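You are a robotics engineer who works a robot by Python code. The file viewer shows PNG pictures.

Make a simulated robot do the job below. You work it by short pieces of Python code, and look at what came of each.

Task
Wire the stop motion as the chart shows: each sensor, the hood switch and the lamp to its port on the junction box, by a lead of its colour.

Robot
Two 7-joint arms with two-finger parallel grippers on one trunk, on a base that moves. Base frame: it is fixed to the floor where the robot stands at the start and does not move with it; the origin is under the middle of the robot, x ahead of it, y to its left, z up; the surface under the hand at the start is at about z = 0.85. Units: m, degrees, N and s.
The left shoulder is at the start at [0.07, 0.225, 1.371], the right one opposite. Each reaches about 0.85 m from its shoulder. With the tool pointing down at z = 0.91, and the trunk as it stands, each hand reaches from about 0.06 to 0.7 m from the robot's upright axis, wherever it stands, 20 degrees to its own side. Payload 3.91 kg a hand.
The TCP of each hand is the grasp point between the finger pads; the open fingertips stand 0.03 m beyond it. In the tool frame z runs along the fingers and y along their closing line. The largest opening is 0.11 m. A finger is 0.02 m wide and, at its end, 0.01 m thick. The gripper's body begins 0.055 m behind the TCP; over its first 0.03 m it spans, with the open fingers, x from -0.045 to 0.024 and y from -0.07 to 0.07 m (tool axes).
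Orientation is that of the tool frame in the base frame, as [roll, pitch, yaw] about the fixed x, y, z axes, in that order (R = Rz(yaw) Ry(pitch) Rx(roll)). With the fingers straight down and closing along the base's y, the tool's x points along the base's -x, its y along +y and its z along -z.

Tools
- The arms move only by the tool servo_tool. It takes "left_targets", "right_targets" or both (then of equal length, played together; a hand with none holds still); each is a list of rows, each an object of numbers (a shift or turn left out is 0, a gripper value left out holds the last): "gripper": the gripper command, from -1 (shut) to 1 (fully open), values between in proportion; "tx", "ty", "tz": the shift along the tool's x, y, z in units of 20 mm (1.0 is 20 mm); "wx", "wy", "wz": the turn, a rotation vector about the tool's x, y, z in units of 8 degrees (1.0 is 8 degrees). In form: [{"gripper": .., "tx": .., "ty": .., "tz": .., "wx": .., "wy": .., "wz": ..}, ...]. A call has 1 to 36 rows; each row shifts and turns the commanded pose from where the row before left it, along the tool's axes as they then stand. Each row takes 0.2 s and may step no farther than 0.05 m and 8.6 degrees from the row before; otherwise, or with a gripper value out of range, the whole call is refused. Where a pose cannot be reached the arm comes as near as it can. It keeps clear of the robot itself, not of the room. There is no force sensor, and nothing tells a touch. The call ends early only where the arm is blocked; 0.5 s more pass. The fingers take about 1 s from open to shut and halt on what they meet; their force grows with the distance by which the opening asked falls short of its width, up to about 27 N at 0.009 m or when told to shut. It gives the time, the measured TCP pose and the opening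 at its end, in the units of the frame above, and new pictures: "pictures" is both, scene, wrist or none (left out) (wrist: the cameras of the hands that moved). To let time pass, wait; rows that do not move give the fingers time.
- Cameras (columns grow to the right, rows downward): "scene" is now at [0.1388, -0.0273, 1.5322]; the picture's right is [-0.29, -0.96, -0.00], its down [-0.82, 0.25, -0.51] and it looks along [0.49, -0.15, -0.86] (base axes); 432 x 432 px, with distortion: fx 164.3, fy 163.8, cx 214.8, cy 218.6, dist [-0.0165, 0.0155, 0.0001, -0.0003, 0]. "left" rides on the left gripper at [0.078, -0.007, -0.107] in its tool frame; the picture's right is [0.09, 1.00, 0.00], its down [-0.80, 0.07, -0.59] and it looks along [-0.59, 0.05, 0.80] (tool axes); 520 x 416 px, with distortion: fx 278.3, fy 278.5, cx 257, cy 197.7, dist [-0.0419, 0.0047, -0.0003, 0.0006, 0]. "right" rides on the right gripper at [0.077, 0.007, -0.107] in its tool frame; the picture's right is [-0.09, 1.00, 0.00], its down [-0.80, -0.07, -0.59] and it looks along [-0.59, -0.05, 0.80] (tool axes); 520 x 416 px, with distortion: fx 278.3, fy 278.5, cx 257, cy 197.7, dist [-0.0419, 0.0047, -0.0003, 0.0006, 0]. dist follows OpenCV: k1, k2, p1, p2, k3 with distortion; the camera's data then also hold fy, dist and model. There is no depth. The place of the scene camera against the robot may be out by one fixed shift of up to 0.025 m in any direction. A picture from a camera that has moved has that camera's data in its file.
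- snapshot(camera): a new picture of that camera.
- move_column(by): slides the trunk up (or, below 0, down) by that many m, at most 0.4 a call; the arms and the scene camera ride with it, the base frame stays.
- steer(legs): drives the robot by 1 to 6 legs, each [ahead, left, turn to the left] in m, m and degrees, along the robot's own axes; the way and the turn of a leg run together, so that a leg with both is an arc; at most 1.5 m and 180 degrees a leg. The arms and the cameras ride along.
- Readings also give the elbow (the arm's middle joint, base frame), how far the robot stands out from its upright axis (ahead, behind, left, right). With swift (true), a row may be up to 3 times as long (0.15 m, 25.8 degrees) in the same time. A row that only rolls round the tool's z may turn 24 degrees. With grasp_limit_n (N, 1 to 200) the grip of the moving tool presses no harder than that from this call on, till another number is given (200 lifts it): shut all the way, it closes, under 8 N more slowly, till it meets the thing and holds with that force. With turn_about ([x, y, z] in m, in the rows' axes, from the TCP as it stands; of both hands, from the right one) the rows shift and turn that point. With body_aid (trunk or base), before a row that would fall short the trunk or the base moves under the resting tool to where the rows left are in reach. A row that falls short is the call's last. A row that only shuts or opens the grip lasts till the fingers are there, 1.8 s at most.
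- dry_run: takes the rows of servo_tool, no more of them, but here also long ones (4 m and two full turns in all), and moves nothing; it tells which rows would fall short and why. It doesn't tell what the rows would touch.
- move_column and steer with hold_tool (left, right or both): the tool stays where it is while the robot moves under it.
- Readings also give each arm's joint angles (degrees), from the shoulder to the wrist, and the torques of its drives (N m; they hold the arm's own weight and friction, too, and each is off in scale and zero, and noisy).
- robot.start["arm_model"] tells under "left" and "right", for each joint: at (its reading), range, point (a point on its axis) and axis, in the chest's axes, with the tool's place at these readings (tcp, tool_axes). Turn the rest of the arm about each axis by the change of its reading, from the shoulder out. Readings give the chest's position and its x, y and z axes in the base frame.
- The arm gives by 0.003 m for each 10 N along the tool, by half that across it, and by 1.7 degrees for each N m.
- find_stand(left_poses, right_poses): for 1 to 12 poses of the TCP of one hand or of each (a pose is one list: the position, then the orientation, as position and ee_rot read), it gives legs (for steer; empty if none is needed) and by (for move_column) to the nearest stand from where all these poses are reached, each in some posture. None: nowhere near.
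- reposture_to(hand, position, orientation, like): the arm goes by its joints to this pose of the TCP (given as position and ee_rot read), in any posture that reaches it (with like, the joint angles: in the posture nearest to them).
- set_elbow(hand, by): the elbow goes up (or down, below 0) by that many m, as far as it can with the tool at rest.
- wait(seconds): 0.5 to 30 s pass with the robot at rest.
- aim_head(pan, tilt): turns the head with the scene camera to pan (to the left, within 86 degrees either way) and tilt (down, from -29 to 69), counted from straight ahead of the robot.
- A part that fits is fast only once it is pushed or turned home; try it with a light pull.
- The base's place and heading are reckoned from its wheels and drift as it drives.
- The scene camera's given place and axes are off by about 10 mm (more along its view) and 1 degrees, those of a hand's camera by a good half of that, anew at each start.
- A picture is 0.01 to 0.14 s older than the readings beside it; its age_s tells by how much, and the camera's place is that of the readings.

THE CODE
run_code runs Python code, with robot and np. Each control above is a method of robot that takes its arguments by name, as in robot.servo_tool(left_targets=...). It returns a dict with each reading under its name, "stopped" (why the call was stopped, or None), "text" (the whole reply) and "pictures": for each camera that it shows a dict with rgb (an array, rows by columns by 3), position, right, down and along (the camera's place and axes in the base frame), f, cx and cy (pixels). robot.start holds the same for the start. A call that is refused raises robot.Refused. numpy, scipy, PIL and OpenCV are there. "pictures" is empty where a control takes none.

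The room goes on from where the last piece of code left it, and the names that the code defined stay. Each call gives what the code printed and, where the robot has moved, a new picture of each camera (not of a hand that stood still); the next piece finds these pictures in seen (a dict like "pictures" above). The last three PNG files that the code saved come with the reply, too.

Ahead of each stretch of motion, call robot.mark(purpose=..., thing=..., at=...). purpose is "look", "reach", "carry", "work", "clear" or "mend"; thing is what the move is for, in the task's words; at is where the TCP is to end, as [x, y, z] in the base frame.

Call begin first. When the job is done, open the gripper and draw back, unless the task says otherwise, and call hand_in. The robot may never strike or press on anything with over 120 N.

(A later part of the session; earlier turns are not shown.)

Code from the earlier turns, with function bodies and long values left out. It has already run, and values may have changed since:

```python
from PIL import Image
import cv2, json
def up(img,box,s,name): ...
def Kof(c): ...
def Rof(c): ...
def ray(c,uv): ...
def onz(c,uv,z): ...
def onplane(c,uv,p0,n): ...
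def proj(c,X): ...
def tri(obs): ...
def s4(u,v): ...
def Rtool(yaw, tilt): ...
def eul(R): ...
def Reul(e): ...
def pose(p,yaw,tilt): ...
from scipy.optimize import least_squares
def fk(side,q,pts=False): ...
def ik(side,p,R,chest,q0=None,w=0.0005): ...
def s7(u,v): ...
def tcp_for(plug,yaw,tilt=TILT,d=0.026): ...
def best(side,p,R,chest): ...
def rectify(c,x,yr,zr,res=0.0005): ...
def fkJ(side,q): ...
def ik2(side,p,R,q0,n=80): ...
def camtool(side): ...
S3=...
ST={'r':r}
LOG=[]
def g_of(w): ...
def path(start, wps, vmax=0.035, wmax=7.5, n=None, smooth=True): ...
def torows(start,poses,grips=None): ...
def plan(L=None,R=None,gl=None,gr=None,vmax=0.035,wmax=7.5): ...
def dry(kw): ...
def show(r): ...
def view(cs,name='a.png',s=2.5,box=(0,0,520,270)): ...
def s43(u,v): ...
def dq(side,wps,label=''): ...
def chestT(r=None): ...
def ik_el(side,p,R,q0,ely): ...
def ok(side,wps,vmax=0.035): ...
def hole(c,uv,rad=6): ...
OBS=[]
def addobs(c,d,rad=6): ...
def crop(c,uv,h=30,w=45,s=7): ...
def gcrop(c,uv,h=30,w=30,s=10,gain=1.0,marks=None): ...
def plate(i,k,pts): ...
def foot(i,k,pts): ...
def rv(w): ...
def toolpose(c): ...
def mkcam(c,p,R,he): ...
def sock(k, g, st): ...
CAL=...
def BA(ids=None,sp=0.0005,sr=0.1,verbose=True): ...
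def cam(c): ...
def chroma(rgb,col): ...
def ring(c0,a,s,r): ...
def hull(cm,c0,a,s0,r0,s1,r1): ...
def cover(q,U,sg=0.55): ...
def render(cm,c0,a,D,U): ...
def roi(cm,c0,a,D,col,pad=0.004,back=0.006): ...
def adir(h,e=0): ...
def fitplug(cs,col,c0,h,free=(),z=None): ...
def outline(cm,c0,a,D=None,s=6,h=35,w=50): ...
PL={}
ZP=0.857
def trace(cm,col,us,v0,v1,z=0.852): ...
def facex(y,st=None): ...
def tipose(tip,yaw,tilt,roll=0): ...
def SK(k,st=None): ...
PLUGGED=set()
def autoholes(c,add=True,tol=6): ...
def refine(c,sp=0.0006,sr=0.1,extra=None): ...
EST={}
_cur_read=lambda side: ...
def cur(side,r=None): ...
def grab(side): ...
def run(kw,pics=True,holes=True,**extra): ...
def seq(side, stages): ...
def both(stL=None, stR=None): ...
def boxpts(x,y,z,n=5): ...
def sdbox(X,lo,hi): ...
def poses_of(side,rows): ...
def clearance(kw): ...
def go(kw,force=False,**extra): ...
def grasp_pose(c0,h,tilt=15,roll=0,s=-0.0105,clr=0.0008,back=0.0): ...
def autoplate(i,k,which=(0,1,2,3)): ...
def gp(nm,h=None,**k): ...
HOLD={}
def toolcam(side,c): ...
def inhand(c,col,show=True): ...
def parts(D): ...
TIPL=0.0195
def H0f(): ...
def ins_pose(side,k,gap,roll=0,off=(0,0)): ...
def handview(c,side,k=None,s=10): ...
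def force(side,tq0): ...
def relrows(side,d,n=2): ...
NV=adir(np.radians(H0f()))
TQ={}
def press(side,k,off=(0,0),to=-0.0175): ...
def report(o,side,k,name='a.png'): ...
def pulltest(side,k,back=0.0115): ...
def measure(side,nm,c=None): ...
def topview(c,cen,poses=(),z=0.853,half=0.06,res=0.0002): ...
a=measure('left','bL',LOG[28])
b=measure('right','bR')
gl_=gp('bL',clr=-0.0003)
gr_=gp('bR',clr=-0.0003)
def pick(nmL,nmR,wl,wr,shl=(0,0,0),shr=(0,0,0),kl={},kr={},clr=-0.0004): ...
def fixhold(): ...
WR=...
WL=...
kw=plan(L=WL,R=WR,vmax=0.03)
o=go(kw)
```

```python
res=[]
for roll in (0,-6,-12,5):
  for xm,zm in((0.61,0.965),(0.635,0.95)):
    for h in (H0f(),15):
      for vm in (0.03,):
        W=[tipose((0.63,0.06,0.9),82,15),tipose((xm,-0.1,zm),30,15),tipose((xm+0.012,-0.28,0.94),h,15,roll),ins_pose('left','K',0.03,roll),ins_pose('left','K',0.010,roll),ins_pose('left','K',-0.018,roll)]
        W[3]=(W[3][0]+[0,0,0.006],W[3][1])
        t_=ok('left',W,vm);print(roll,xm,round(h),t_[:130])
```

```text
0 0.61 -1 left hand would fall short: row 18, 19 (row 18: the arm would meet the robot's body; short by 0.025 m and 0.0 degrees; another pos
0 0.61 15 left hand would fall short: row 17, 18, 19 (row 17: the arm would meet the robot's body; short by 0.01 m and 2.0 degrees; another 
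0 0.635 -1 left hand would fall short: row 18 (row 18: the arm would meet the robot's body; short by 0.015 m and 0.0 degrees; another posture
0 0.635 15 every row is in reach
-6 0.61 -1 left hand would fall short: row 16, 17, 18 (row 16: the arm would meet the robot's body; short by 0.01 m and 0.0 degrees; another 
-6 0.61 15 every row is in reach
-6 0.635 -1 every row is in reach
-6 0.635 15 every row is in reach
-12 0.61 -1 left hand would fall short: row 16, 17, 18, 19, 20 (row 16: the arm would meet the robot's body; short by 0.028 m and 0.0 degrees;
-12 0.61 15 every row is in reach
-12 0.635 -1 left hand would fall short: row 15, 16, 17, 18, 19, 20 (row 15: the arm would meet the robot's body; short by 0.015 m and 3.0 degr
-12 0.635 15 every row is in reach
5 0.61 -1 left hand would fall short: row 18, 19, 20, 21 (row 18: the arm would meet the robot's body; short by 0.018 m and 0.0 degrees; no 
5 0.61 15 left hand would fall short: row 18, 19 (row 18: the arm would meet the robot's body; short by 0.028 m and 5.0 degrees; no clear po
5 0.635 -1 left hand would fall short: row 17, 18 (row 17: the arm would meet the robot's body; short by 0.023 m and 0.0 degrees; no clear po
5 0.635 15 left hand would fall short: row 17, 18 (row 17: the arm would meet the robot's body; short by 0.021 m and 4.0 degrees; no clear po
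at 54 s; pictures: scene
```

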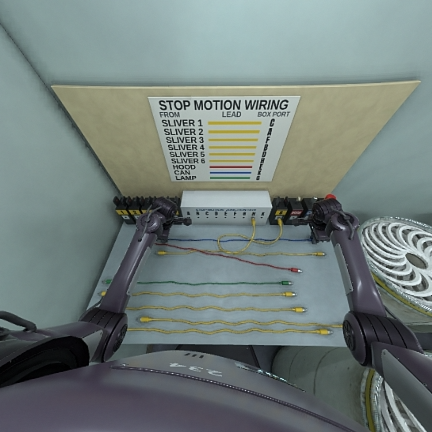

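```python
roll=-6
WL=[tipose((0.63,0.06,0.9),82,15),tipose((0.635,-0.1,0.955),32,15),tipose((0.645,-0.285,0.945),15,15,roll),ins_pose('left','K',0.03,roll),ins_pose('left','K',0.010,roll)]
WL[3]=(WL[3][0]+[0,0,0.008],WL[3][1])
kw=plan(L=WL,R=WR,vmax=0.03)
o=go(kw)
if o: Image.fromarray(np.hstack([handview(o['left'],'left','K'),handview(o['right'],'right','CAN')])).save('b.png')
```

```text
clear left {}
  clear right {}
  hands 0.097
DRY every row is in reach
t 58.8 stopped None
  left [0.6651, -0.3553, 0.9341] [-173.7, 15.1, -179.5] w 0.0134 q [39.4, -11.8, -35.4, 57.4, -36.6, -78.9, 85.2] el [0.4065, -0.0472, 1.1116]
  right [0.6605, -0.5642, 0.9329] [179.5, 15.4, 178.6] w 0.0129 q [33.2, 12.5, 10.5, 64.3, -67.4, -77.5, 42.4] el [0.2934, -0.4797, 1.0919]
  pic left 32
    32 F [440.63 242.35] d [0.51 1.62]
    32 G [379.06 233.34] d [0.18 1.84]
    32 HOOD [ 42.46 181.16] d [-1.07  1.45]
   refine 32 [-0.07 -0.   -1.19] [ 0.    0.03 -0.  ] res 0.15
  est left [ 0.6651 -0.3555  0.933 ] tip [ 0.6729 -0.3587  0.9042]
  pic right 33
    33 HOOD [371.88 197.15] d [-0.22  1.31]
    33 CAN [266.08 205.1 ] d [-0.84  1.44]
    33 LAMP [163.35 212.6 ] d [-1.47  1.45]
   refine 33 [ 0.28  0.55 -1.2 ] [0.02 0.02 0.01] res 0.11
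  est right [ 0.6602 -0.5642  0.932 ] tip [ 0.6682 -0.5642  0.9031]
   left K gap 7.4 mm lateral 0.77 vertical -2.58 axis [ 0.04 -0.06]
   right CAN gap 8.1 mm lateral -0.57 vertical -2.44 axis [-0.04  0.11]
at 59 s; pictures: scene, right, left, a.png, b.png
```

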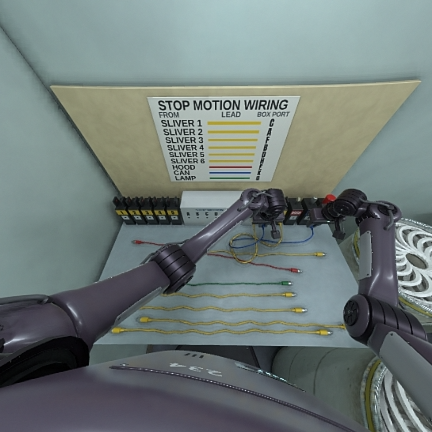

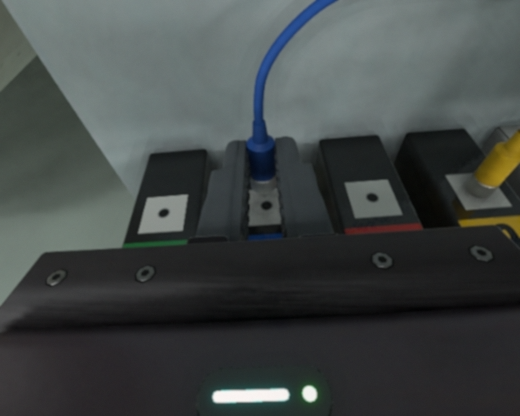

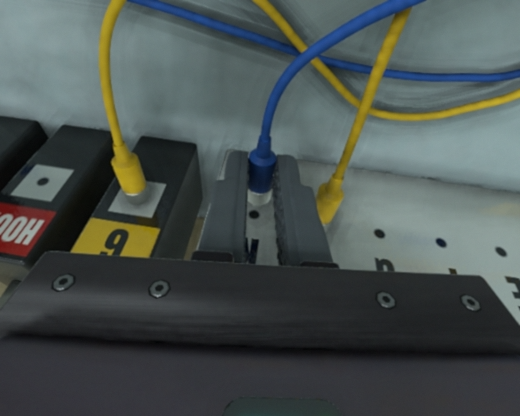

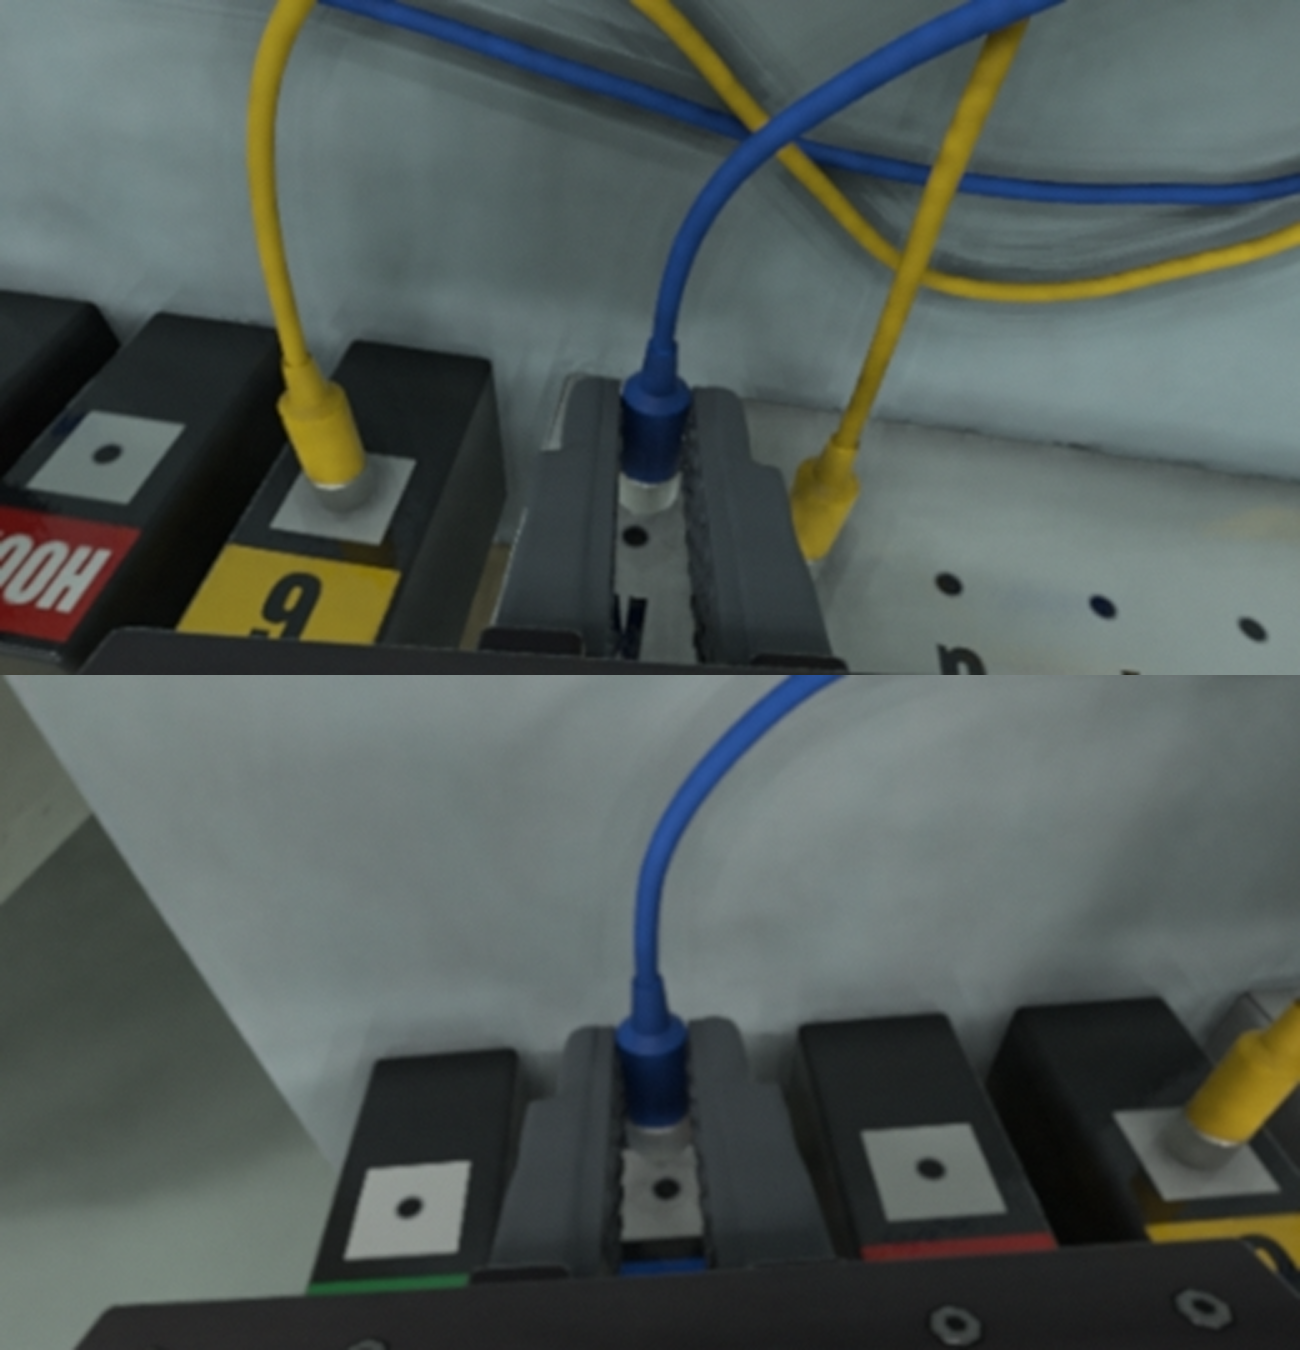

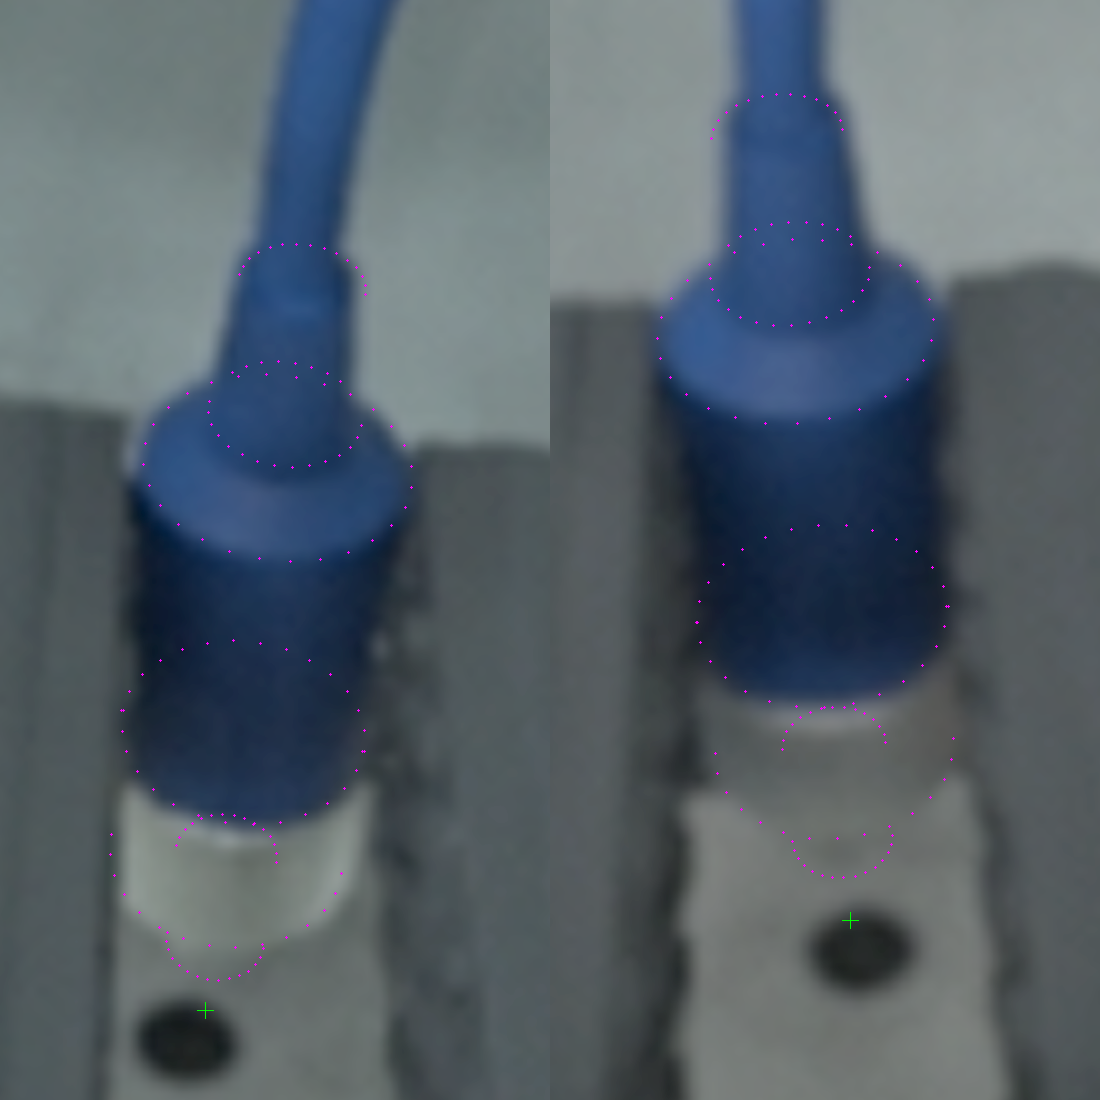

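```python
OFF={'left':(-0.0002,0.0),'right':(0.0,0.0)}
def atgap(side,k,g,off=None):
    off=off or OFF[side]; R=cur(side)[1]; ct,at=HOLD[side]; n=adir(np.radians(H0f())); ey=np.array([-n[1],n[0],0])
    return SK(k)-n*g+ey*off[0]+[0,0,off[1]]-R@(ct+at*TIPL),R
def align(d):
    kw={s+'_targets':torows(cur(s),[atgap(s,k,0.005),atgap(s,k,0.0025)]) for s,k in d.items()}
    o=run(kw); Image.fromarray(np.hstack([handview(o[s],s,k) for s,k in d.items()])).save('a.png'); return o
robot.mark(purpose="work",thing="blue plugs into the can sensor and port K",at=list(map(float,atgap('right','CAN',-0.0085)[0])))
o=align({'left':'K','right':'CAN'})
```

```text
t 60.2 stopped None
  left [0.6702, -0.3552, 0.9367] [-173.7, 15.1, -179.5] w 0.0134 q [40.2, -12.0, -34.9, 56.5, -36.5, -78.8, 84.7] el [0.4095, -0.0505, 1.1143]
  right [0.6637, -0.5644, 0.9353] [179.5, 15.4, 178.6] w 0.0129 q [34.2, 12.4, 10.3, 63.4, -67.0, -77.6, 42.2] el [0.2993, -0.4792, 1.0969]
  pic left 34
    34 E [505.07 244.03] d [1.23 1.14]
    34 F [444.43 234.85] d [0.93 1.05]
    34 G [382.03 225.55] d [0.52 1.14]
    34 K [255.12 208.01] d [0.09 2.89]
    34 HOOD [ 41.19 173.16] d [-0.48  0.98]
   refine 34 [-0.07 -0.23 -1.05] [ 0.04  0.02 -0.06] res 1.39
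  est left [ 0.6699 -0.3558  0.9354] tip [ 0.6777 -0.359   0.9066]
  pic right 35
    35 HOOD [372.26 188.28] d [ 1.04 -0.06]
    35 LAMP [161.64 204.23] d [ 0.06 -0.09]
   refine 35 [ 0.53 -0.34 -0.4 ] [-0.02  0.    0.  ] res 0.07
  est right [ 0.665  -0.5643  0.9352] tip [ 0.6729 -0.5642  0.9062]
   left K gap 2.6 mm lateral 0.56 vertical -0.20 axis [ 0.01 -0.02]
   right CAN gap 3.4 mm lateral -0.53 vertical 0.65 axis [-0.07  0.1 ]
at 60 s; pictures: scene, right, left, a.png
```

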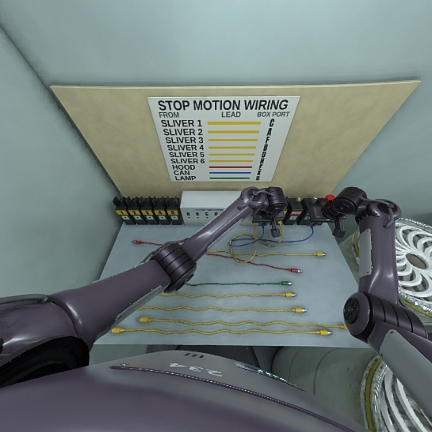

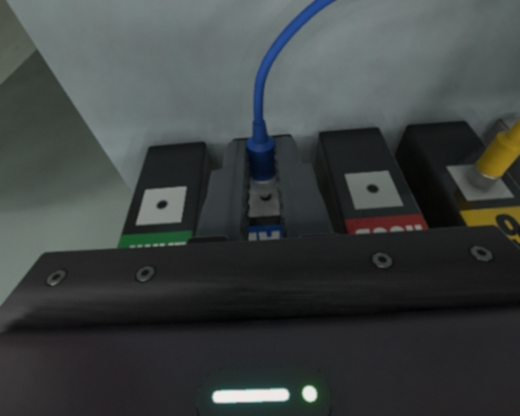

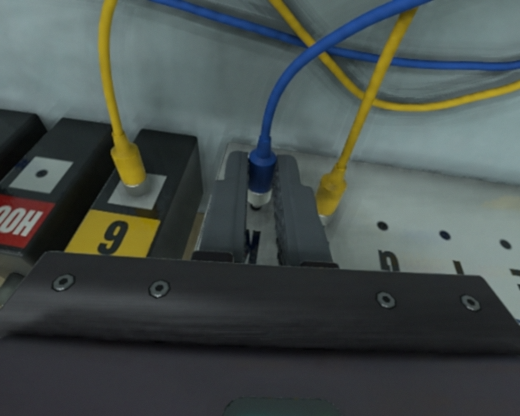

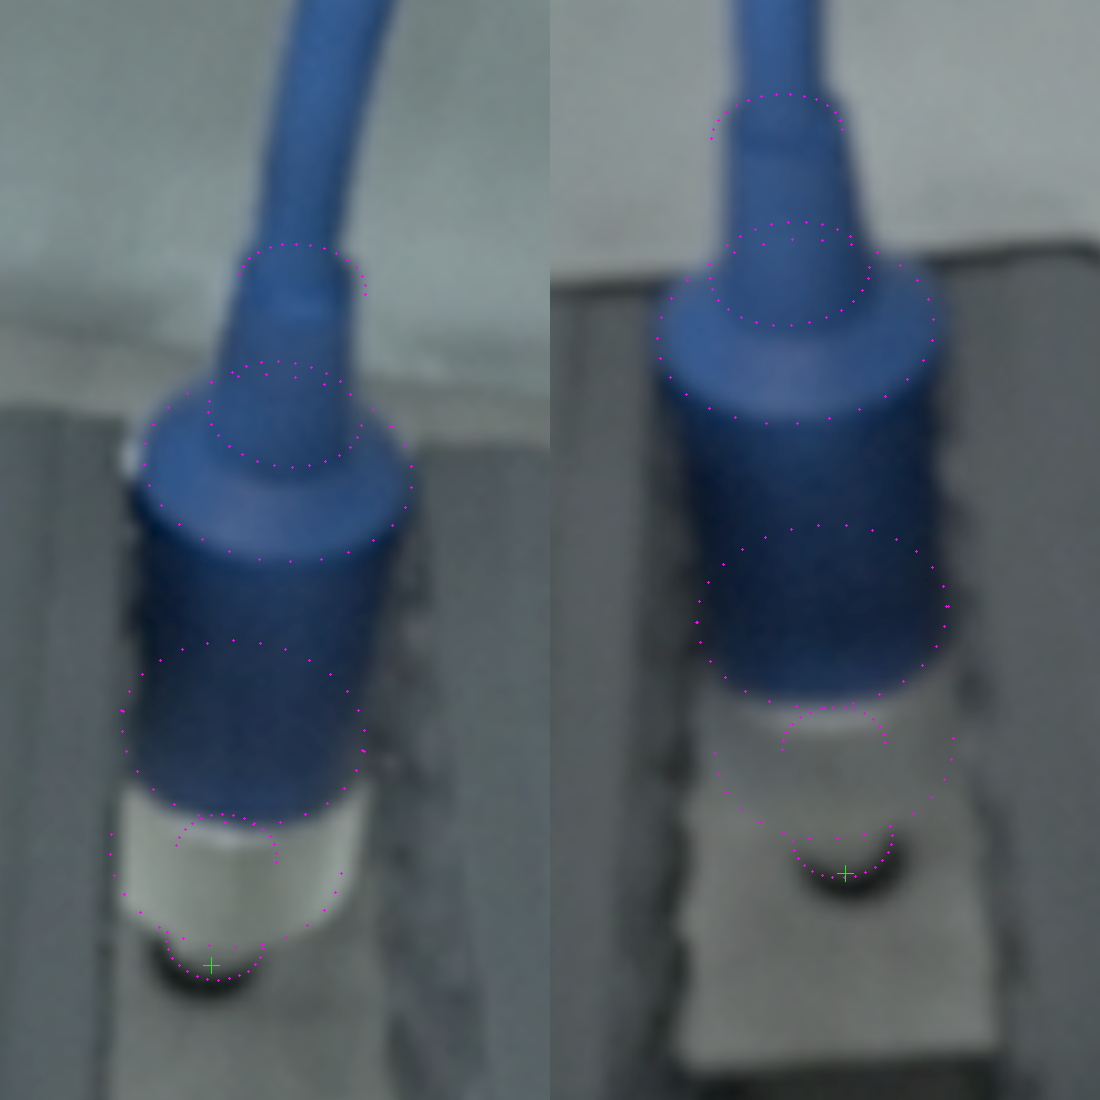

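```python
_auto0=autoholes
def autoholes(c,add=True,tol=6):
    out=_auto0(c,add,tol)
    if c['w']<0.016:
        tipuv=np.array([256.5,204.]) if c['side']=='left' else np.array([264.,193.])
        bad=[k for k,h in out.items() if np.linalg.norm(h-tipuv)<10]
        OBS[:]=[o for o in OBS if not(o[0]==c['id'] and o[1] in bad)]
    return out
CAL['dp'].pop(34);autoholes(LOG[34]);cm=refine(LOG[34]);EST['left']=(cm['p'],cm['R']);handview(LOG[34],'left','K')
def seat(side,k,off=None,to=-0.018,back=0.012):
    rows=press(side,k,off or OFF[side],to)+[dict(tx=0.)]+relrows(side,-adir(np.radians(H0f()))*back,3)
    d=dry({side+'_targets':rows})
    if 'every' not in d['text']: return
    o=run({side+'_targets':rows}); im=report(o,side,k); Image.fromarray(im).save('a.png'); return o
o=seat('right','CAN')
```

```text
34 E [505.07 244.03] d [1.23 1.14]
    34 F [444.43 234.85] d [0.93 1.05]
    34 G [382.03 225.55] d [0.52 1.14]
    34 K [255.12 208.01] d [0.09 2.89]
    34 HOOD [ 41.19 173.16] d [-0.48  0.98]
   refine 34 [ 0.11 -0.13 -0.86] [-0.02  0.02 -0.05] res 0.09
   left K gap 2.4 mm lateral 0.65 vertical -0.00 axis [ 0.01 -0.01]
DRY every row is in reach
t 62.6 stopped None
  left [0.6694, -0.356, 0.9364] [-173.7, 15.2, -179.6] w 0.0133 q [40.1, -12.0, -34.9, 56.7, -36.5, -78.7, 84.7] el [0.4095, -0.0505, 1.1143]
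  right [0.6779, -0.5638, 0.9352] [179.7, 15.6, 178.7] w 0.0128 q [35.7, 13.1, 7.8, 61.1, -63.9, -76.1, 40.7] el [0.3036, -0.4827, 1.1005]
  pic right 36
    36 HOOD [377.17 176.32] d [1.13 0.39]
    36 LAMP [153.54 192.9 ] d [0.61 0.44]
   refine 36 [ 0.05 -0.47 -0.41] [-0.    0.   -0.01] res 0.04
  est right [ 0.677  -0.564   0.9341] tip [ 0.6851 -0.5641  0.9052]
   right CAN gap -8.8 mm lateral -0.07 vertical -0.32 axis [0.01 0.34]
   force [-4.6  2.   1.9]
at 63 s; pictures: scene, right, a.png
```

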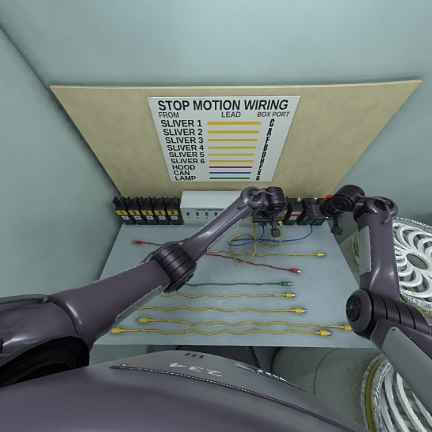

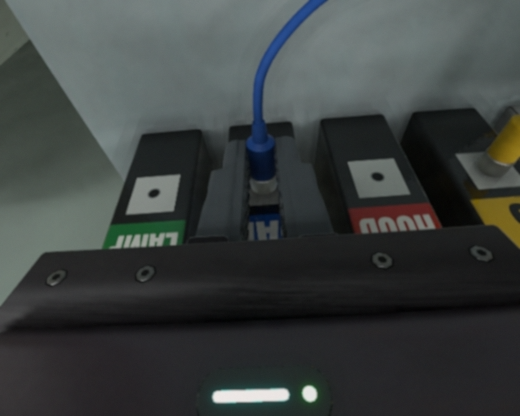

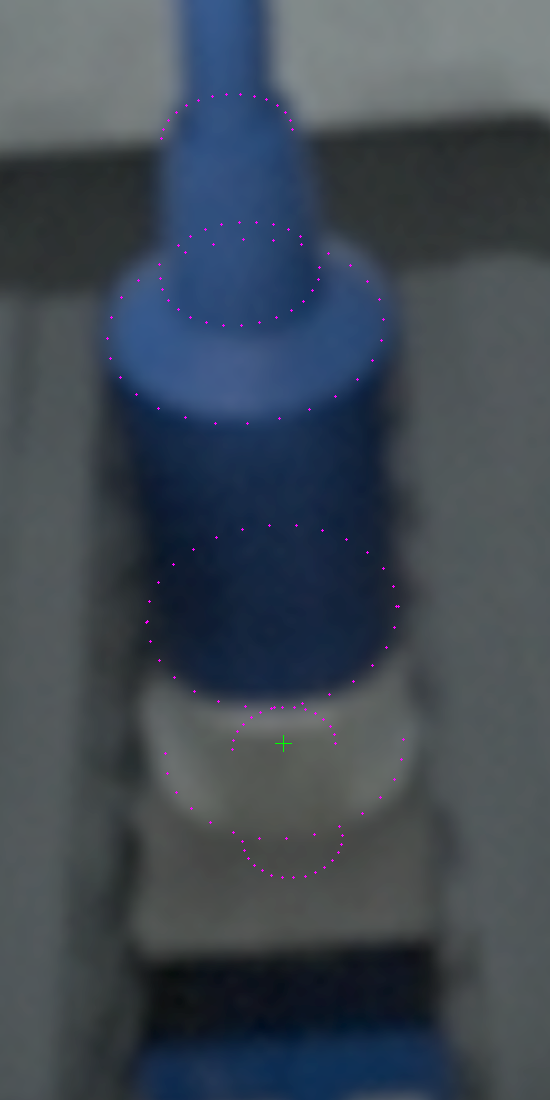

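```python
def letgo(side,k,pull=0.0025):
    PLUGGED.add(k); p,R=cur(side); p=p-adir(np.radians(H0f()))*pull; EST[side]=(p,R); return (p-R[:,2]*0.035,R)
def look(side):
    c=grab(side);autoholes(c);cm=refine(c);EST[side]=(cm['p'],cm['R']);return c
w0=letgo('right','CAN')
WR=[w0,tipose((0.56,-0.57,0.94),-50,15)]
robot.mark(purpose="clear",thing="blue plug in the can sensor",at=list(map(float,WR[-1][0])))
o=go({'right_targets':seq('right',[(None,0,g_of(0.028)),(WR,0.03,None)])})
c=look('left');Image.fromarray(handview(c,'left','K')).save('b.png')
```

```text
clear right {('body', 'fork'): (np.float64(0.0131), 0)}
  hands 0.09
DRY every row is in reach
t 65.7 stopped None
  left [0.6694, -0.3554, 0.9368] [-173.8, 15.1, -179.5] w 0.0133 q [40.3, -12.1, -34.9, 56.2, -36.4, -78.7, 84.7] el [0.4116, -0.0517, 1.1178]
  right [0.5526, -0.5634, 0.9692] [180.0, 14.8, 130.0] w 0.0283 q [14.7, -0.8, 20.7, 99.2, -52.0, -103.1, 67.3] el [0.2259, -0.3997, 1.0416]
  pic right 37
  est right [ 0.5537 -0.564   0.9697] tip [ 0.5586 -0.5699  0.9407]
    38 E [505.14 244.16] d [0.11 0.35]
    38 F [444.5  234.99] d [-0.08  0.26]
    38 G [382.03 225.7 ] d [-0.43  0.34]
    38 HOOD [ 41.02 173.29] d [-0.64  0.18]
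   refine 38 [ 0.1   0.34 -0.31] [-0.03  0.01 -0.04] res 0.14
   left K gap 2.3 mm lateral 0.64 vertical -0.14 axis [ 0.01 -0.04]
at 66 s; pictures: scene, right, a.png, b.png
```

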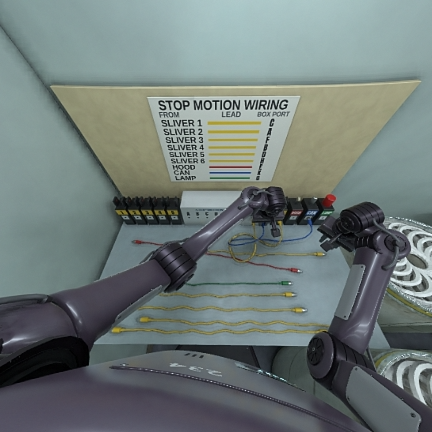

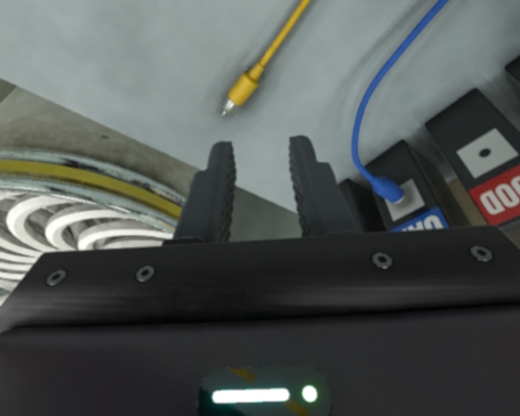

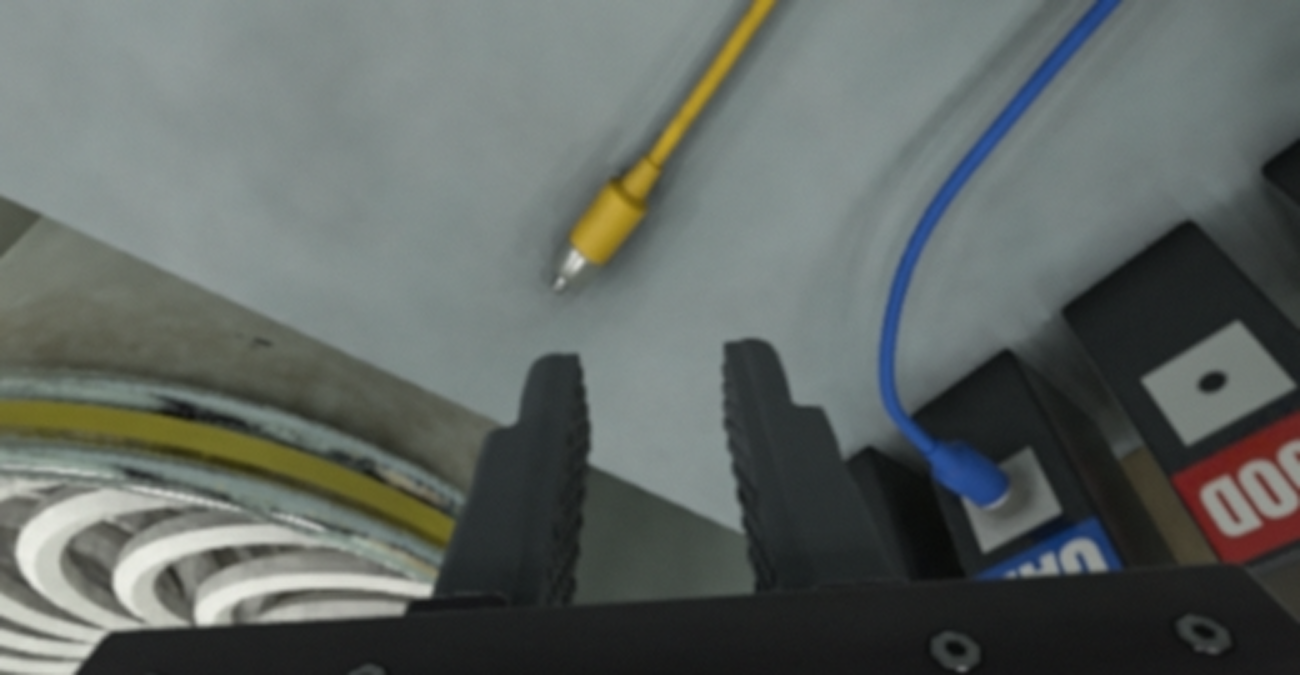

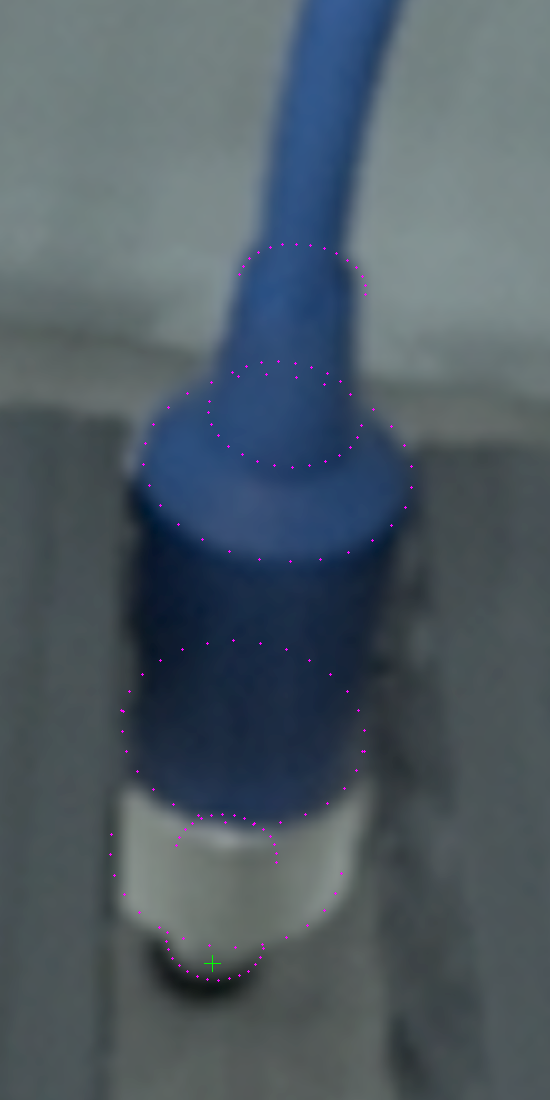

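```python
robot.mark(purpose="work",thing="blue plug into port K",at=list(map(float,atgap('left','K',-0.0085)[0])))
o=seat('left','K',to=-0.0185,back=0.0128)
```

```text
DRY every row is in reach
t 67.8 stopped None
  left [0.6792, -0.3557, 0.9375] [-173.9, 15.1, -179.4] w 0.0133 q [42.2, -12.7, -34.6, 53.1, -35.1, -77.6, 83.4] el [0.4186, -0.0549, 1.1242]
  right [0.5553, -0.5625, 0.9693] [-180.0, 14.8, 130.1] w 0.0283 q [14.8, -0.7, 20.6, 99.0, -52.0, -103.1, 67.3] el [0.2288, -0.396, 1.0404]
  pic left 39
    39 F [455.07 225.7 ] d [2.79 0.59]
    39 G [390.27 215.93] d [2.1  0.58]
    39 HOOD [ 32.51 161.31] d [-1.51 -0.03]
   refine 39 [ 1.23 -0.52 -1.17] [-0.01  0.   -0.01] res 0.09
  est left [ 0.6806 -0.3567  0.9357] tip [ 0.6884 -0.3598  0.9069]
   left K gap -8.1 mm lateral 0.09 vertical 0.11 axis [ 0.25 -0.08]
   force [-0.3 -2.5 -0.8]
at 68 s; pictures: scene, left, a.png
```

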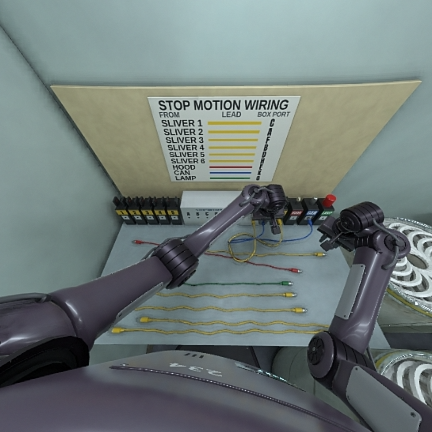

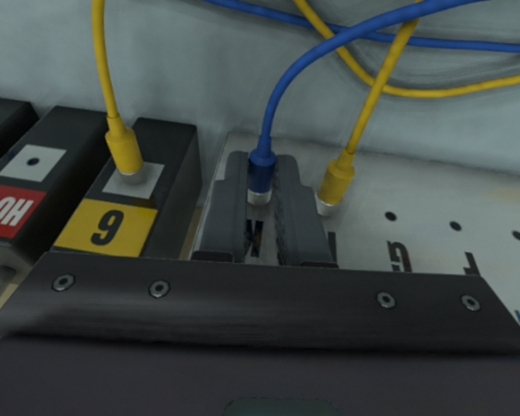

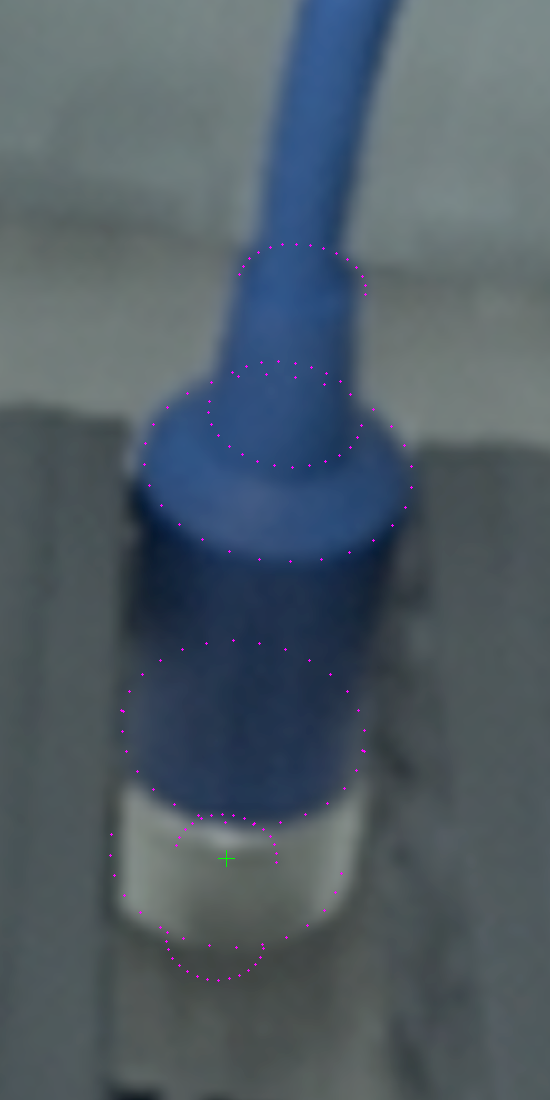

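```python
print(TQ['left'],ST['r']['left_joint torques'])
o=run({'left_targets':relrows('left',-NV*0.002,1)});Image.fromarray(report(o,'left','K')).save('a.png');print(ST['r']['left_joint torques'])
```

```text
[15.43 -6.81  3.01  8.31  0.32  0.07  0.03] [15.07, -8.46, 2.22, 8.49, 0.19, 0.59, 0.03]
t 68.3 stopped None
  left [0.679, -0.3557, 0.9373] [-173.7, 15.4, -179.3] w 0.0133 q [41.8, -12.4, -35.1, 54.1, -35.0, -77.7, 83.7] el [0.4163, -0.0526, 1.1236]
  right [0.5551, -0.5626, 0.9692] [-179.9, 14.8, 130.0] w 0.0283 q [14.6, -0.9, 20.8, 99.3, -52.1, -103.2, 67.2] el [0.2266, -0.3976, 1.0384]
  pic left 40
    40 F [454.93 226.27] d [2.94 0.95]
    40 G [390.16 216.32] d [2.28 0.96]
    40 HOOD [ 32.64 160.78] d [-1.29  0.43]
   refine 40 [ 1.07 -0.66 -1.32] [ 0.    0.   -0.02] res 0.08
  est left [ 0.6804 -0.3566  0.9355] tip [ 0.6883 -0.3598  0.9068]
   left K gap -8.1 mm lateral 0.13 vertical 0.10 axis [0.33 0.25]
   force [-6.7 -1.3 -0.2]
[12.8, -9.61, 1.34, 8.29, -0.54, 0.23, 0.05]
at 68 s; pictures: scene, a.png
```

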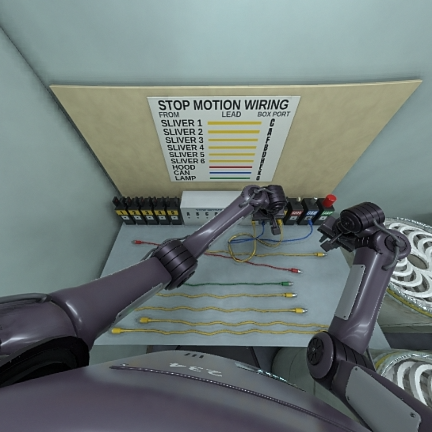

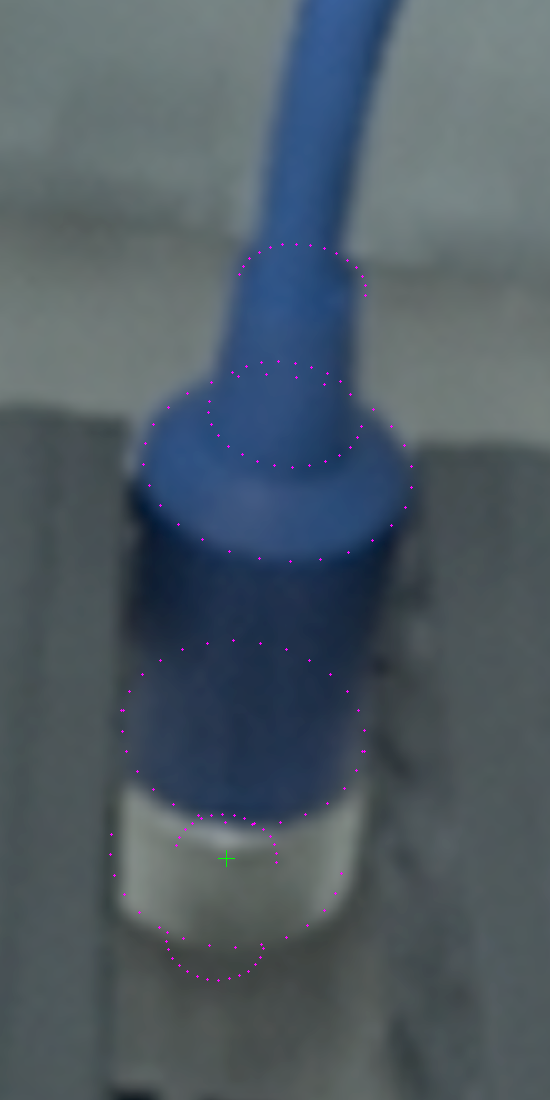

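```python
for nm,ids,uv,h in(('y2L',(28,30),(368,177),89),('y2R',(24,31,37),(156,165),-91)):
    cms=[cam(LOG[i]) for i in ids];c0,hh,dd,e=fitplug(cms,'y',onz(cms[0],uv,ZP),h,z=ZP);PL[nm]=(c0,hh);print(nm,c0,hh,e)
def blob(c,col,uv,r=3.2):
    M=chroma(c['rgb'],col);u,v=uv
    Mf=cv2.GaussianBlur(M,(0,0),0.7)
    for it in range(5):
        yy,xx=np.mgrid[int(v)-6:int(v)+7,int(u)-6:int(u)+7];W=Mf[yy,xx];k=np.hypot(xx-u,yy-v)<=r+1;w=np.clip(W-0.65*W[k].max(),0,None)*k;u,v=(w*xx).sum()/w.sum(),(w*yy).sum()/w.sum()
    return np.array([u,v])
known={'y1L':((0.6935,0.2068),89,(356,554)),'y1R':((0.6819,-0.4708),-91,(930,555)),'bL':((0.6380,0.084),88,(453,596)),'bR':((0.6235,-0.594),-91,(1053,599)),'rL':((0.620,0.1925),86,(352,611)),'y2L':(PL['y2L'][0][:2],89,(445,651)),'y2R':(PL['y2R'][0][:2],-91,(1080,656))}
X=[np.r_[p,ZP]-0.0115*adir(np.radians(h)) for p,h,uv in known.values()];U=[blob(S3,k[0],s43(*v[2])) for k,v in known.items()]
for k,uv in(('A',(555,510)),('K',(846,510)),('1',(305,510)),('LAMP',(1091,511))): X.append(SK(k));U.append(np.array(s43(*uv)))
X=np.array(X);U=np.array(U)
def adj(c,d):
    o=dict(c);Rc=Rof(c).T@rv(d[3:]);o['position']=c['position']+Rof(c).T@d[:3];o['right'],o['down'],o['along']=Rc.T;return o
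s=least_squares(lambda d:np.r_[((proj(adj(S3,d),X)-U)/0.4).ravel(),d[:3]/0.015,d[3:]/0.02],np.zeros(6));SD=s.x;print(SD,np.round(s.fun[:-6]*0.4,1))
S3c=adj(S3,SD)
for nm,uv,h in(('rR',(294.5,271.3),-101),('gL',(108.5,281.3),89),('gR',(285.5,282.3),-91),('y3L',(105,293.5),89),('y3R',(289.5,294),-91),('y4L',(105.5,307.5),89),('y4R',(298.5,309.3),-91),('y5R',(346.5,325.5),-91),('y6L',(117,329),89),('y6R',(324,332),-91)):
    p=onz(S3c,blob(S3,nm[0],uv),ZP)+0.0115*adir(np.radians(h));PL[nm]=(p,h);print(nm,p)
Sn=adj(seen['scene'],SD);p=onz(Sn,blob(Sn,'y',(145,319.5)),ZP)+0.0115*adir(np.radians(89));PL['y5L']=(p,89);print('y5L',p)
for nm in('rL','rR','y2R','gR'): print(nm,onz(Sn,blob(Sn,nm[0],proj(Sn,PL[nm][0]-0.0115*adir(np.radians(PL[nm][1])))[0]),ZP)+0.0115*adir(np.radians(PL[nm][1])))
def tabletop(c,res=0.0008):
    xs=np.arange(0.76,0.22,-res);ys=np.arange(0.36,-0.72,-res);Y,X=np.meshgrid(ys,xs)
    uv=proj(c,np.c_[X.ravel(),Y.ravel(),np.full(X.size,0.855)]).astype(np.float32).reshape(X.shape+(2,));im=cv2.remap(c['rgb'],uv[...,0],uv[...,1],cv2.INTER_CUBIC).copy()
    for x in np.arange(0.3,0.75,0.1):
        for y in np.arange(-0.7,0.35,0.1): cv2.circle(im,(int((0.36-y)/res),int((0.76-x)/res)),2,(255,0,255),-1)
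    return im
Image.fromarray(tabletop(Sn)).save('a.png')
```

```text
y2L [0.5714 0.0828 0.857 ] 87.91598939791382 0.0967973947891178
y2R [ 0.5544 -0.5941  0.857 ] -91.86134053015333 0.09374497409255277
[ 0.0007 -0.0008  0.0088 -0.025  -0.0235 -0.0146] [ 0.1  0.1  0.2 -0.  -0.1 -0.2  0.2 -0.1  0.2 -0.1 -0.2  0.1  0.3  0.   0.4  0.  -0.4  0.2 -0.2 -0.1 -0.5  0. ]
rR [ 0.4821 -0.4694  0.857 ]
gL [0.4557 0.2568 0.857 ]
gR [ 0.4427 -0.422   0.857 ]
y3L [0.4135 0.2552 0.857 ]
y3R [ 0.4031 -0.4237  0.857 ]
y4L [0.3675 0.2355 0.857 ]
y4R [ 0.3538 -0.4443  0.857 ]
y5R [ 0.3058 -0.5848  0.857 ]
y6L [0.3042 0.1788 0.857 ]
y6R [ 0.2919 -0.5029  0.857 ]
y5L [0.3318 0.0932 0.857 ]
rL [0.6263 0.1938 0.857 ]
rR [ 0.4886 -0.4715  0.857 ]
y2R [ 0.5551 -0.5929  0.857 ]
gR [ 0.4416 -0.4217  0.857 ]
at 68 s; pictures: a.png
```

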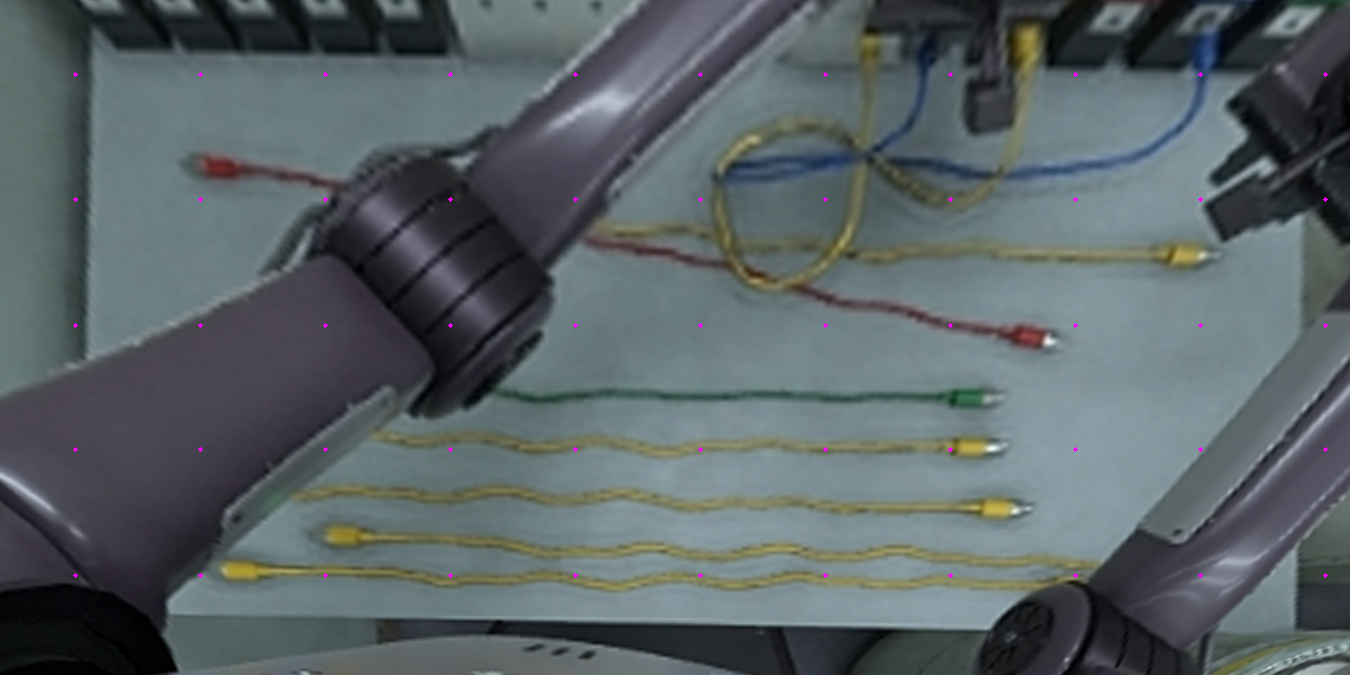

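```python
w0=letgo('left','K',0.003)
PL['rL']=(np.array([0.623,0.193,ZP]),86);PL['rR']=(np.array([0.486,-0.4705,ZP]),-99)
WL=[w0,tipose((0.64,-0.2,0.97),15,15)]
robot.mark(purpose="reach",thing="plugs of the red lead",at=list(map(float,gp('rL')[0])))
o=go({'left_targets':seq('left',[(None,0,g_of(0.028)),(WL,0.03,None)])})
```

```text
clear left {('body', 'box'): (np.float64(0.0144), 0), ('body', 'fork'): (np.float64(0.0145), 0)}
  hands 0.088
DRY left hand would fall short: row 7, 8, 9 (row 7: joint 5, 7 at its end (1 is at the shoulder); short by 0.019 m and 2.0 degrees; another posture of the arm reaches the last pose; with body_aid the robot looks for a place from which the rows are in reach)
at 68 s; pictures: scene
```

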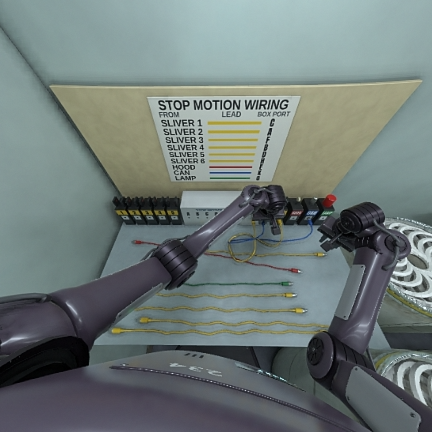

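```python
hb=gp('rL',back=0.024)
for z in (0.95,0.965):
  for h in (0,15,28):
    for x in (0.62,0.64):
      for ro in (0,):
        W=[w0,tipose((x,-0.2,z),h,15,ro)]
        print(z,h,x,ok('left',W,0.03)[:60],'|',ok('left',W+[tipose((0.62,0.1,0.93),70,15),hb],0.035)[:100])
```

```text
0.95 0 0.62 every row is in reach | left hand would fall short: row 7, 8, 9, 10, 11, 12, 13, 14, 15 (row 7: joint 5, 7 at its end (1 is 
0.95 0 0.64 every row is in reach | left hand would fall short: row 8, 9, 10, 11, 12, 13, 14, 15 (row 8: joint 5, 7 at its end (1 is at 
0.95 15 0.62 left hand would fall short: row 6, 7, 8 (row 6: joint 5, 7 a | left hand would fall short: row 5, 6, 7, 8, 9, 10, 11, 12, 14 (row 5: joint 5, 7 at its end (1 is at
0.95 15 0.64 every row is in reach | every row is in reach
0.95 28 0.62 left hand would fall short: row 5, 6, 7, 8 (row 5: joint 5,  | left hand would fall short: row 4, 5, 6, 7, 8, 9, 10 (row 4: joint 5, 7 at its end (1 is at the shou
0.95 28 0.64 every row is in reach | every row is in reach
0.965 0 0.62 every row is in reach | left hand would fall short: row 7, 8, 9, 10, 11, 12, 13, 14, 15 (row 7: joint 5, 7 at its end (1 is 
0.965 0 0.64 every row is in reach | left hand would fall short: row 7, 8, 9, 10, 11, 12, 13, 14, 15 (row 7: joint 5, 7 at its end (1 is 
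0.965 15 0.62 left hand would fall short: row 6, 7, 8 (row 6: joint 5, 7 a | left hand would fall short: row 5, 6, 7, 8, 9, 10, 11, 12, 14 (row 5: joint 5, 7 at its end (1 is at
0.965 15 0.64 left hand would fall short: row 6, 7, 8 (row 6: joint 5, 7 a | left hand would fall short: row 5, 6, 7, 8, 9, 10, 11, 12, 13 (row 5: joint 5, 7 at its end (1 is at
0.965 28 0.62 left hand would fall short: row 5, 6, 7, 8 (row 5: joint 5,  | left hand would fall short: row 4, 5, 6, 7, 8, 9, 10 (row 4: joint 5, 7 at its end (1 is at the shou
0.965 28 0.64 left hand would fall short: row 5, 6, 7, 8 (row 5: joint 5,  | left hand would fall short: row 4, 5, 6, 7, 8, 9, 10, 12 (row 4: joint 5, 7 at its end (1 is at the
at 68 s; pictures: scene
```

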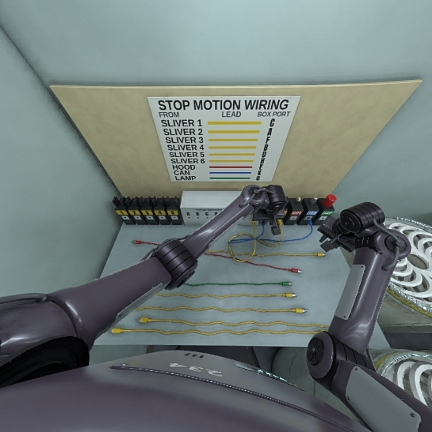

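```python
WL=[w0,tipose((0.642,-0.2,0.95),16,15)]
o=go({'left_targets':seq('left',[(None,0,g_of(0.028)),(WL,0.03,None)])})
```

```text
clear left {('body', 'box'): (np.float64(0.0144), 0), ('body', 'fork'): (np.float64(0.0145), 0)}
  hands 0.088
DRY every row is in reach
t 71.6 stopped None
  left [0.6324, -0.2039, 0.9812] [179.9, 14.6, -164.4] w 0.028 q [19.6, -7.2, -18.7, 92.0, -41.5, -106.9, 87.0] el [0.3366, -0.002, 1.0519]
  right [0.5547, -0.5629, 0.9683] [-179.9, 14.8, 130.0] w 0.0283 q [14.8, -0.9, 20.7, 99.1, -52.0, -103.2, 67.2] el [0.2275, -0.3949, 1.0422]
  pic left 41
    41 A [387.01 230.72] d [ 1.68 -0.45]
    41 B [353.77 221.99] d [ 1.57 -0.4 ]
    41 D [277.03 201.71] d [ 1.11 -0.45]
    41 F [184.68 177.29] d [ 0.43 -0.55]
    41 G [132.06 163.4 ] d [-0.01 -0.57]
   refine 41 [ 1.5  -0.13 -0.65] [ 0.02 -0.03 -0.11] res 0.13
  est left [ 0.6337 -0.204   0.9808] tip [ 0.641  -0.2019  0.9517]
at 72 s; pictures: scene, left, a.png
```

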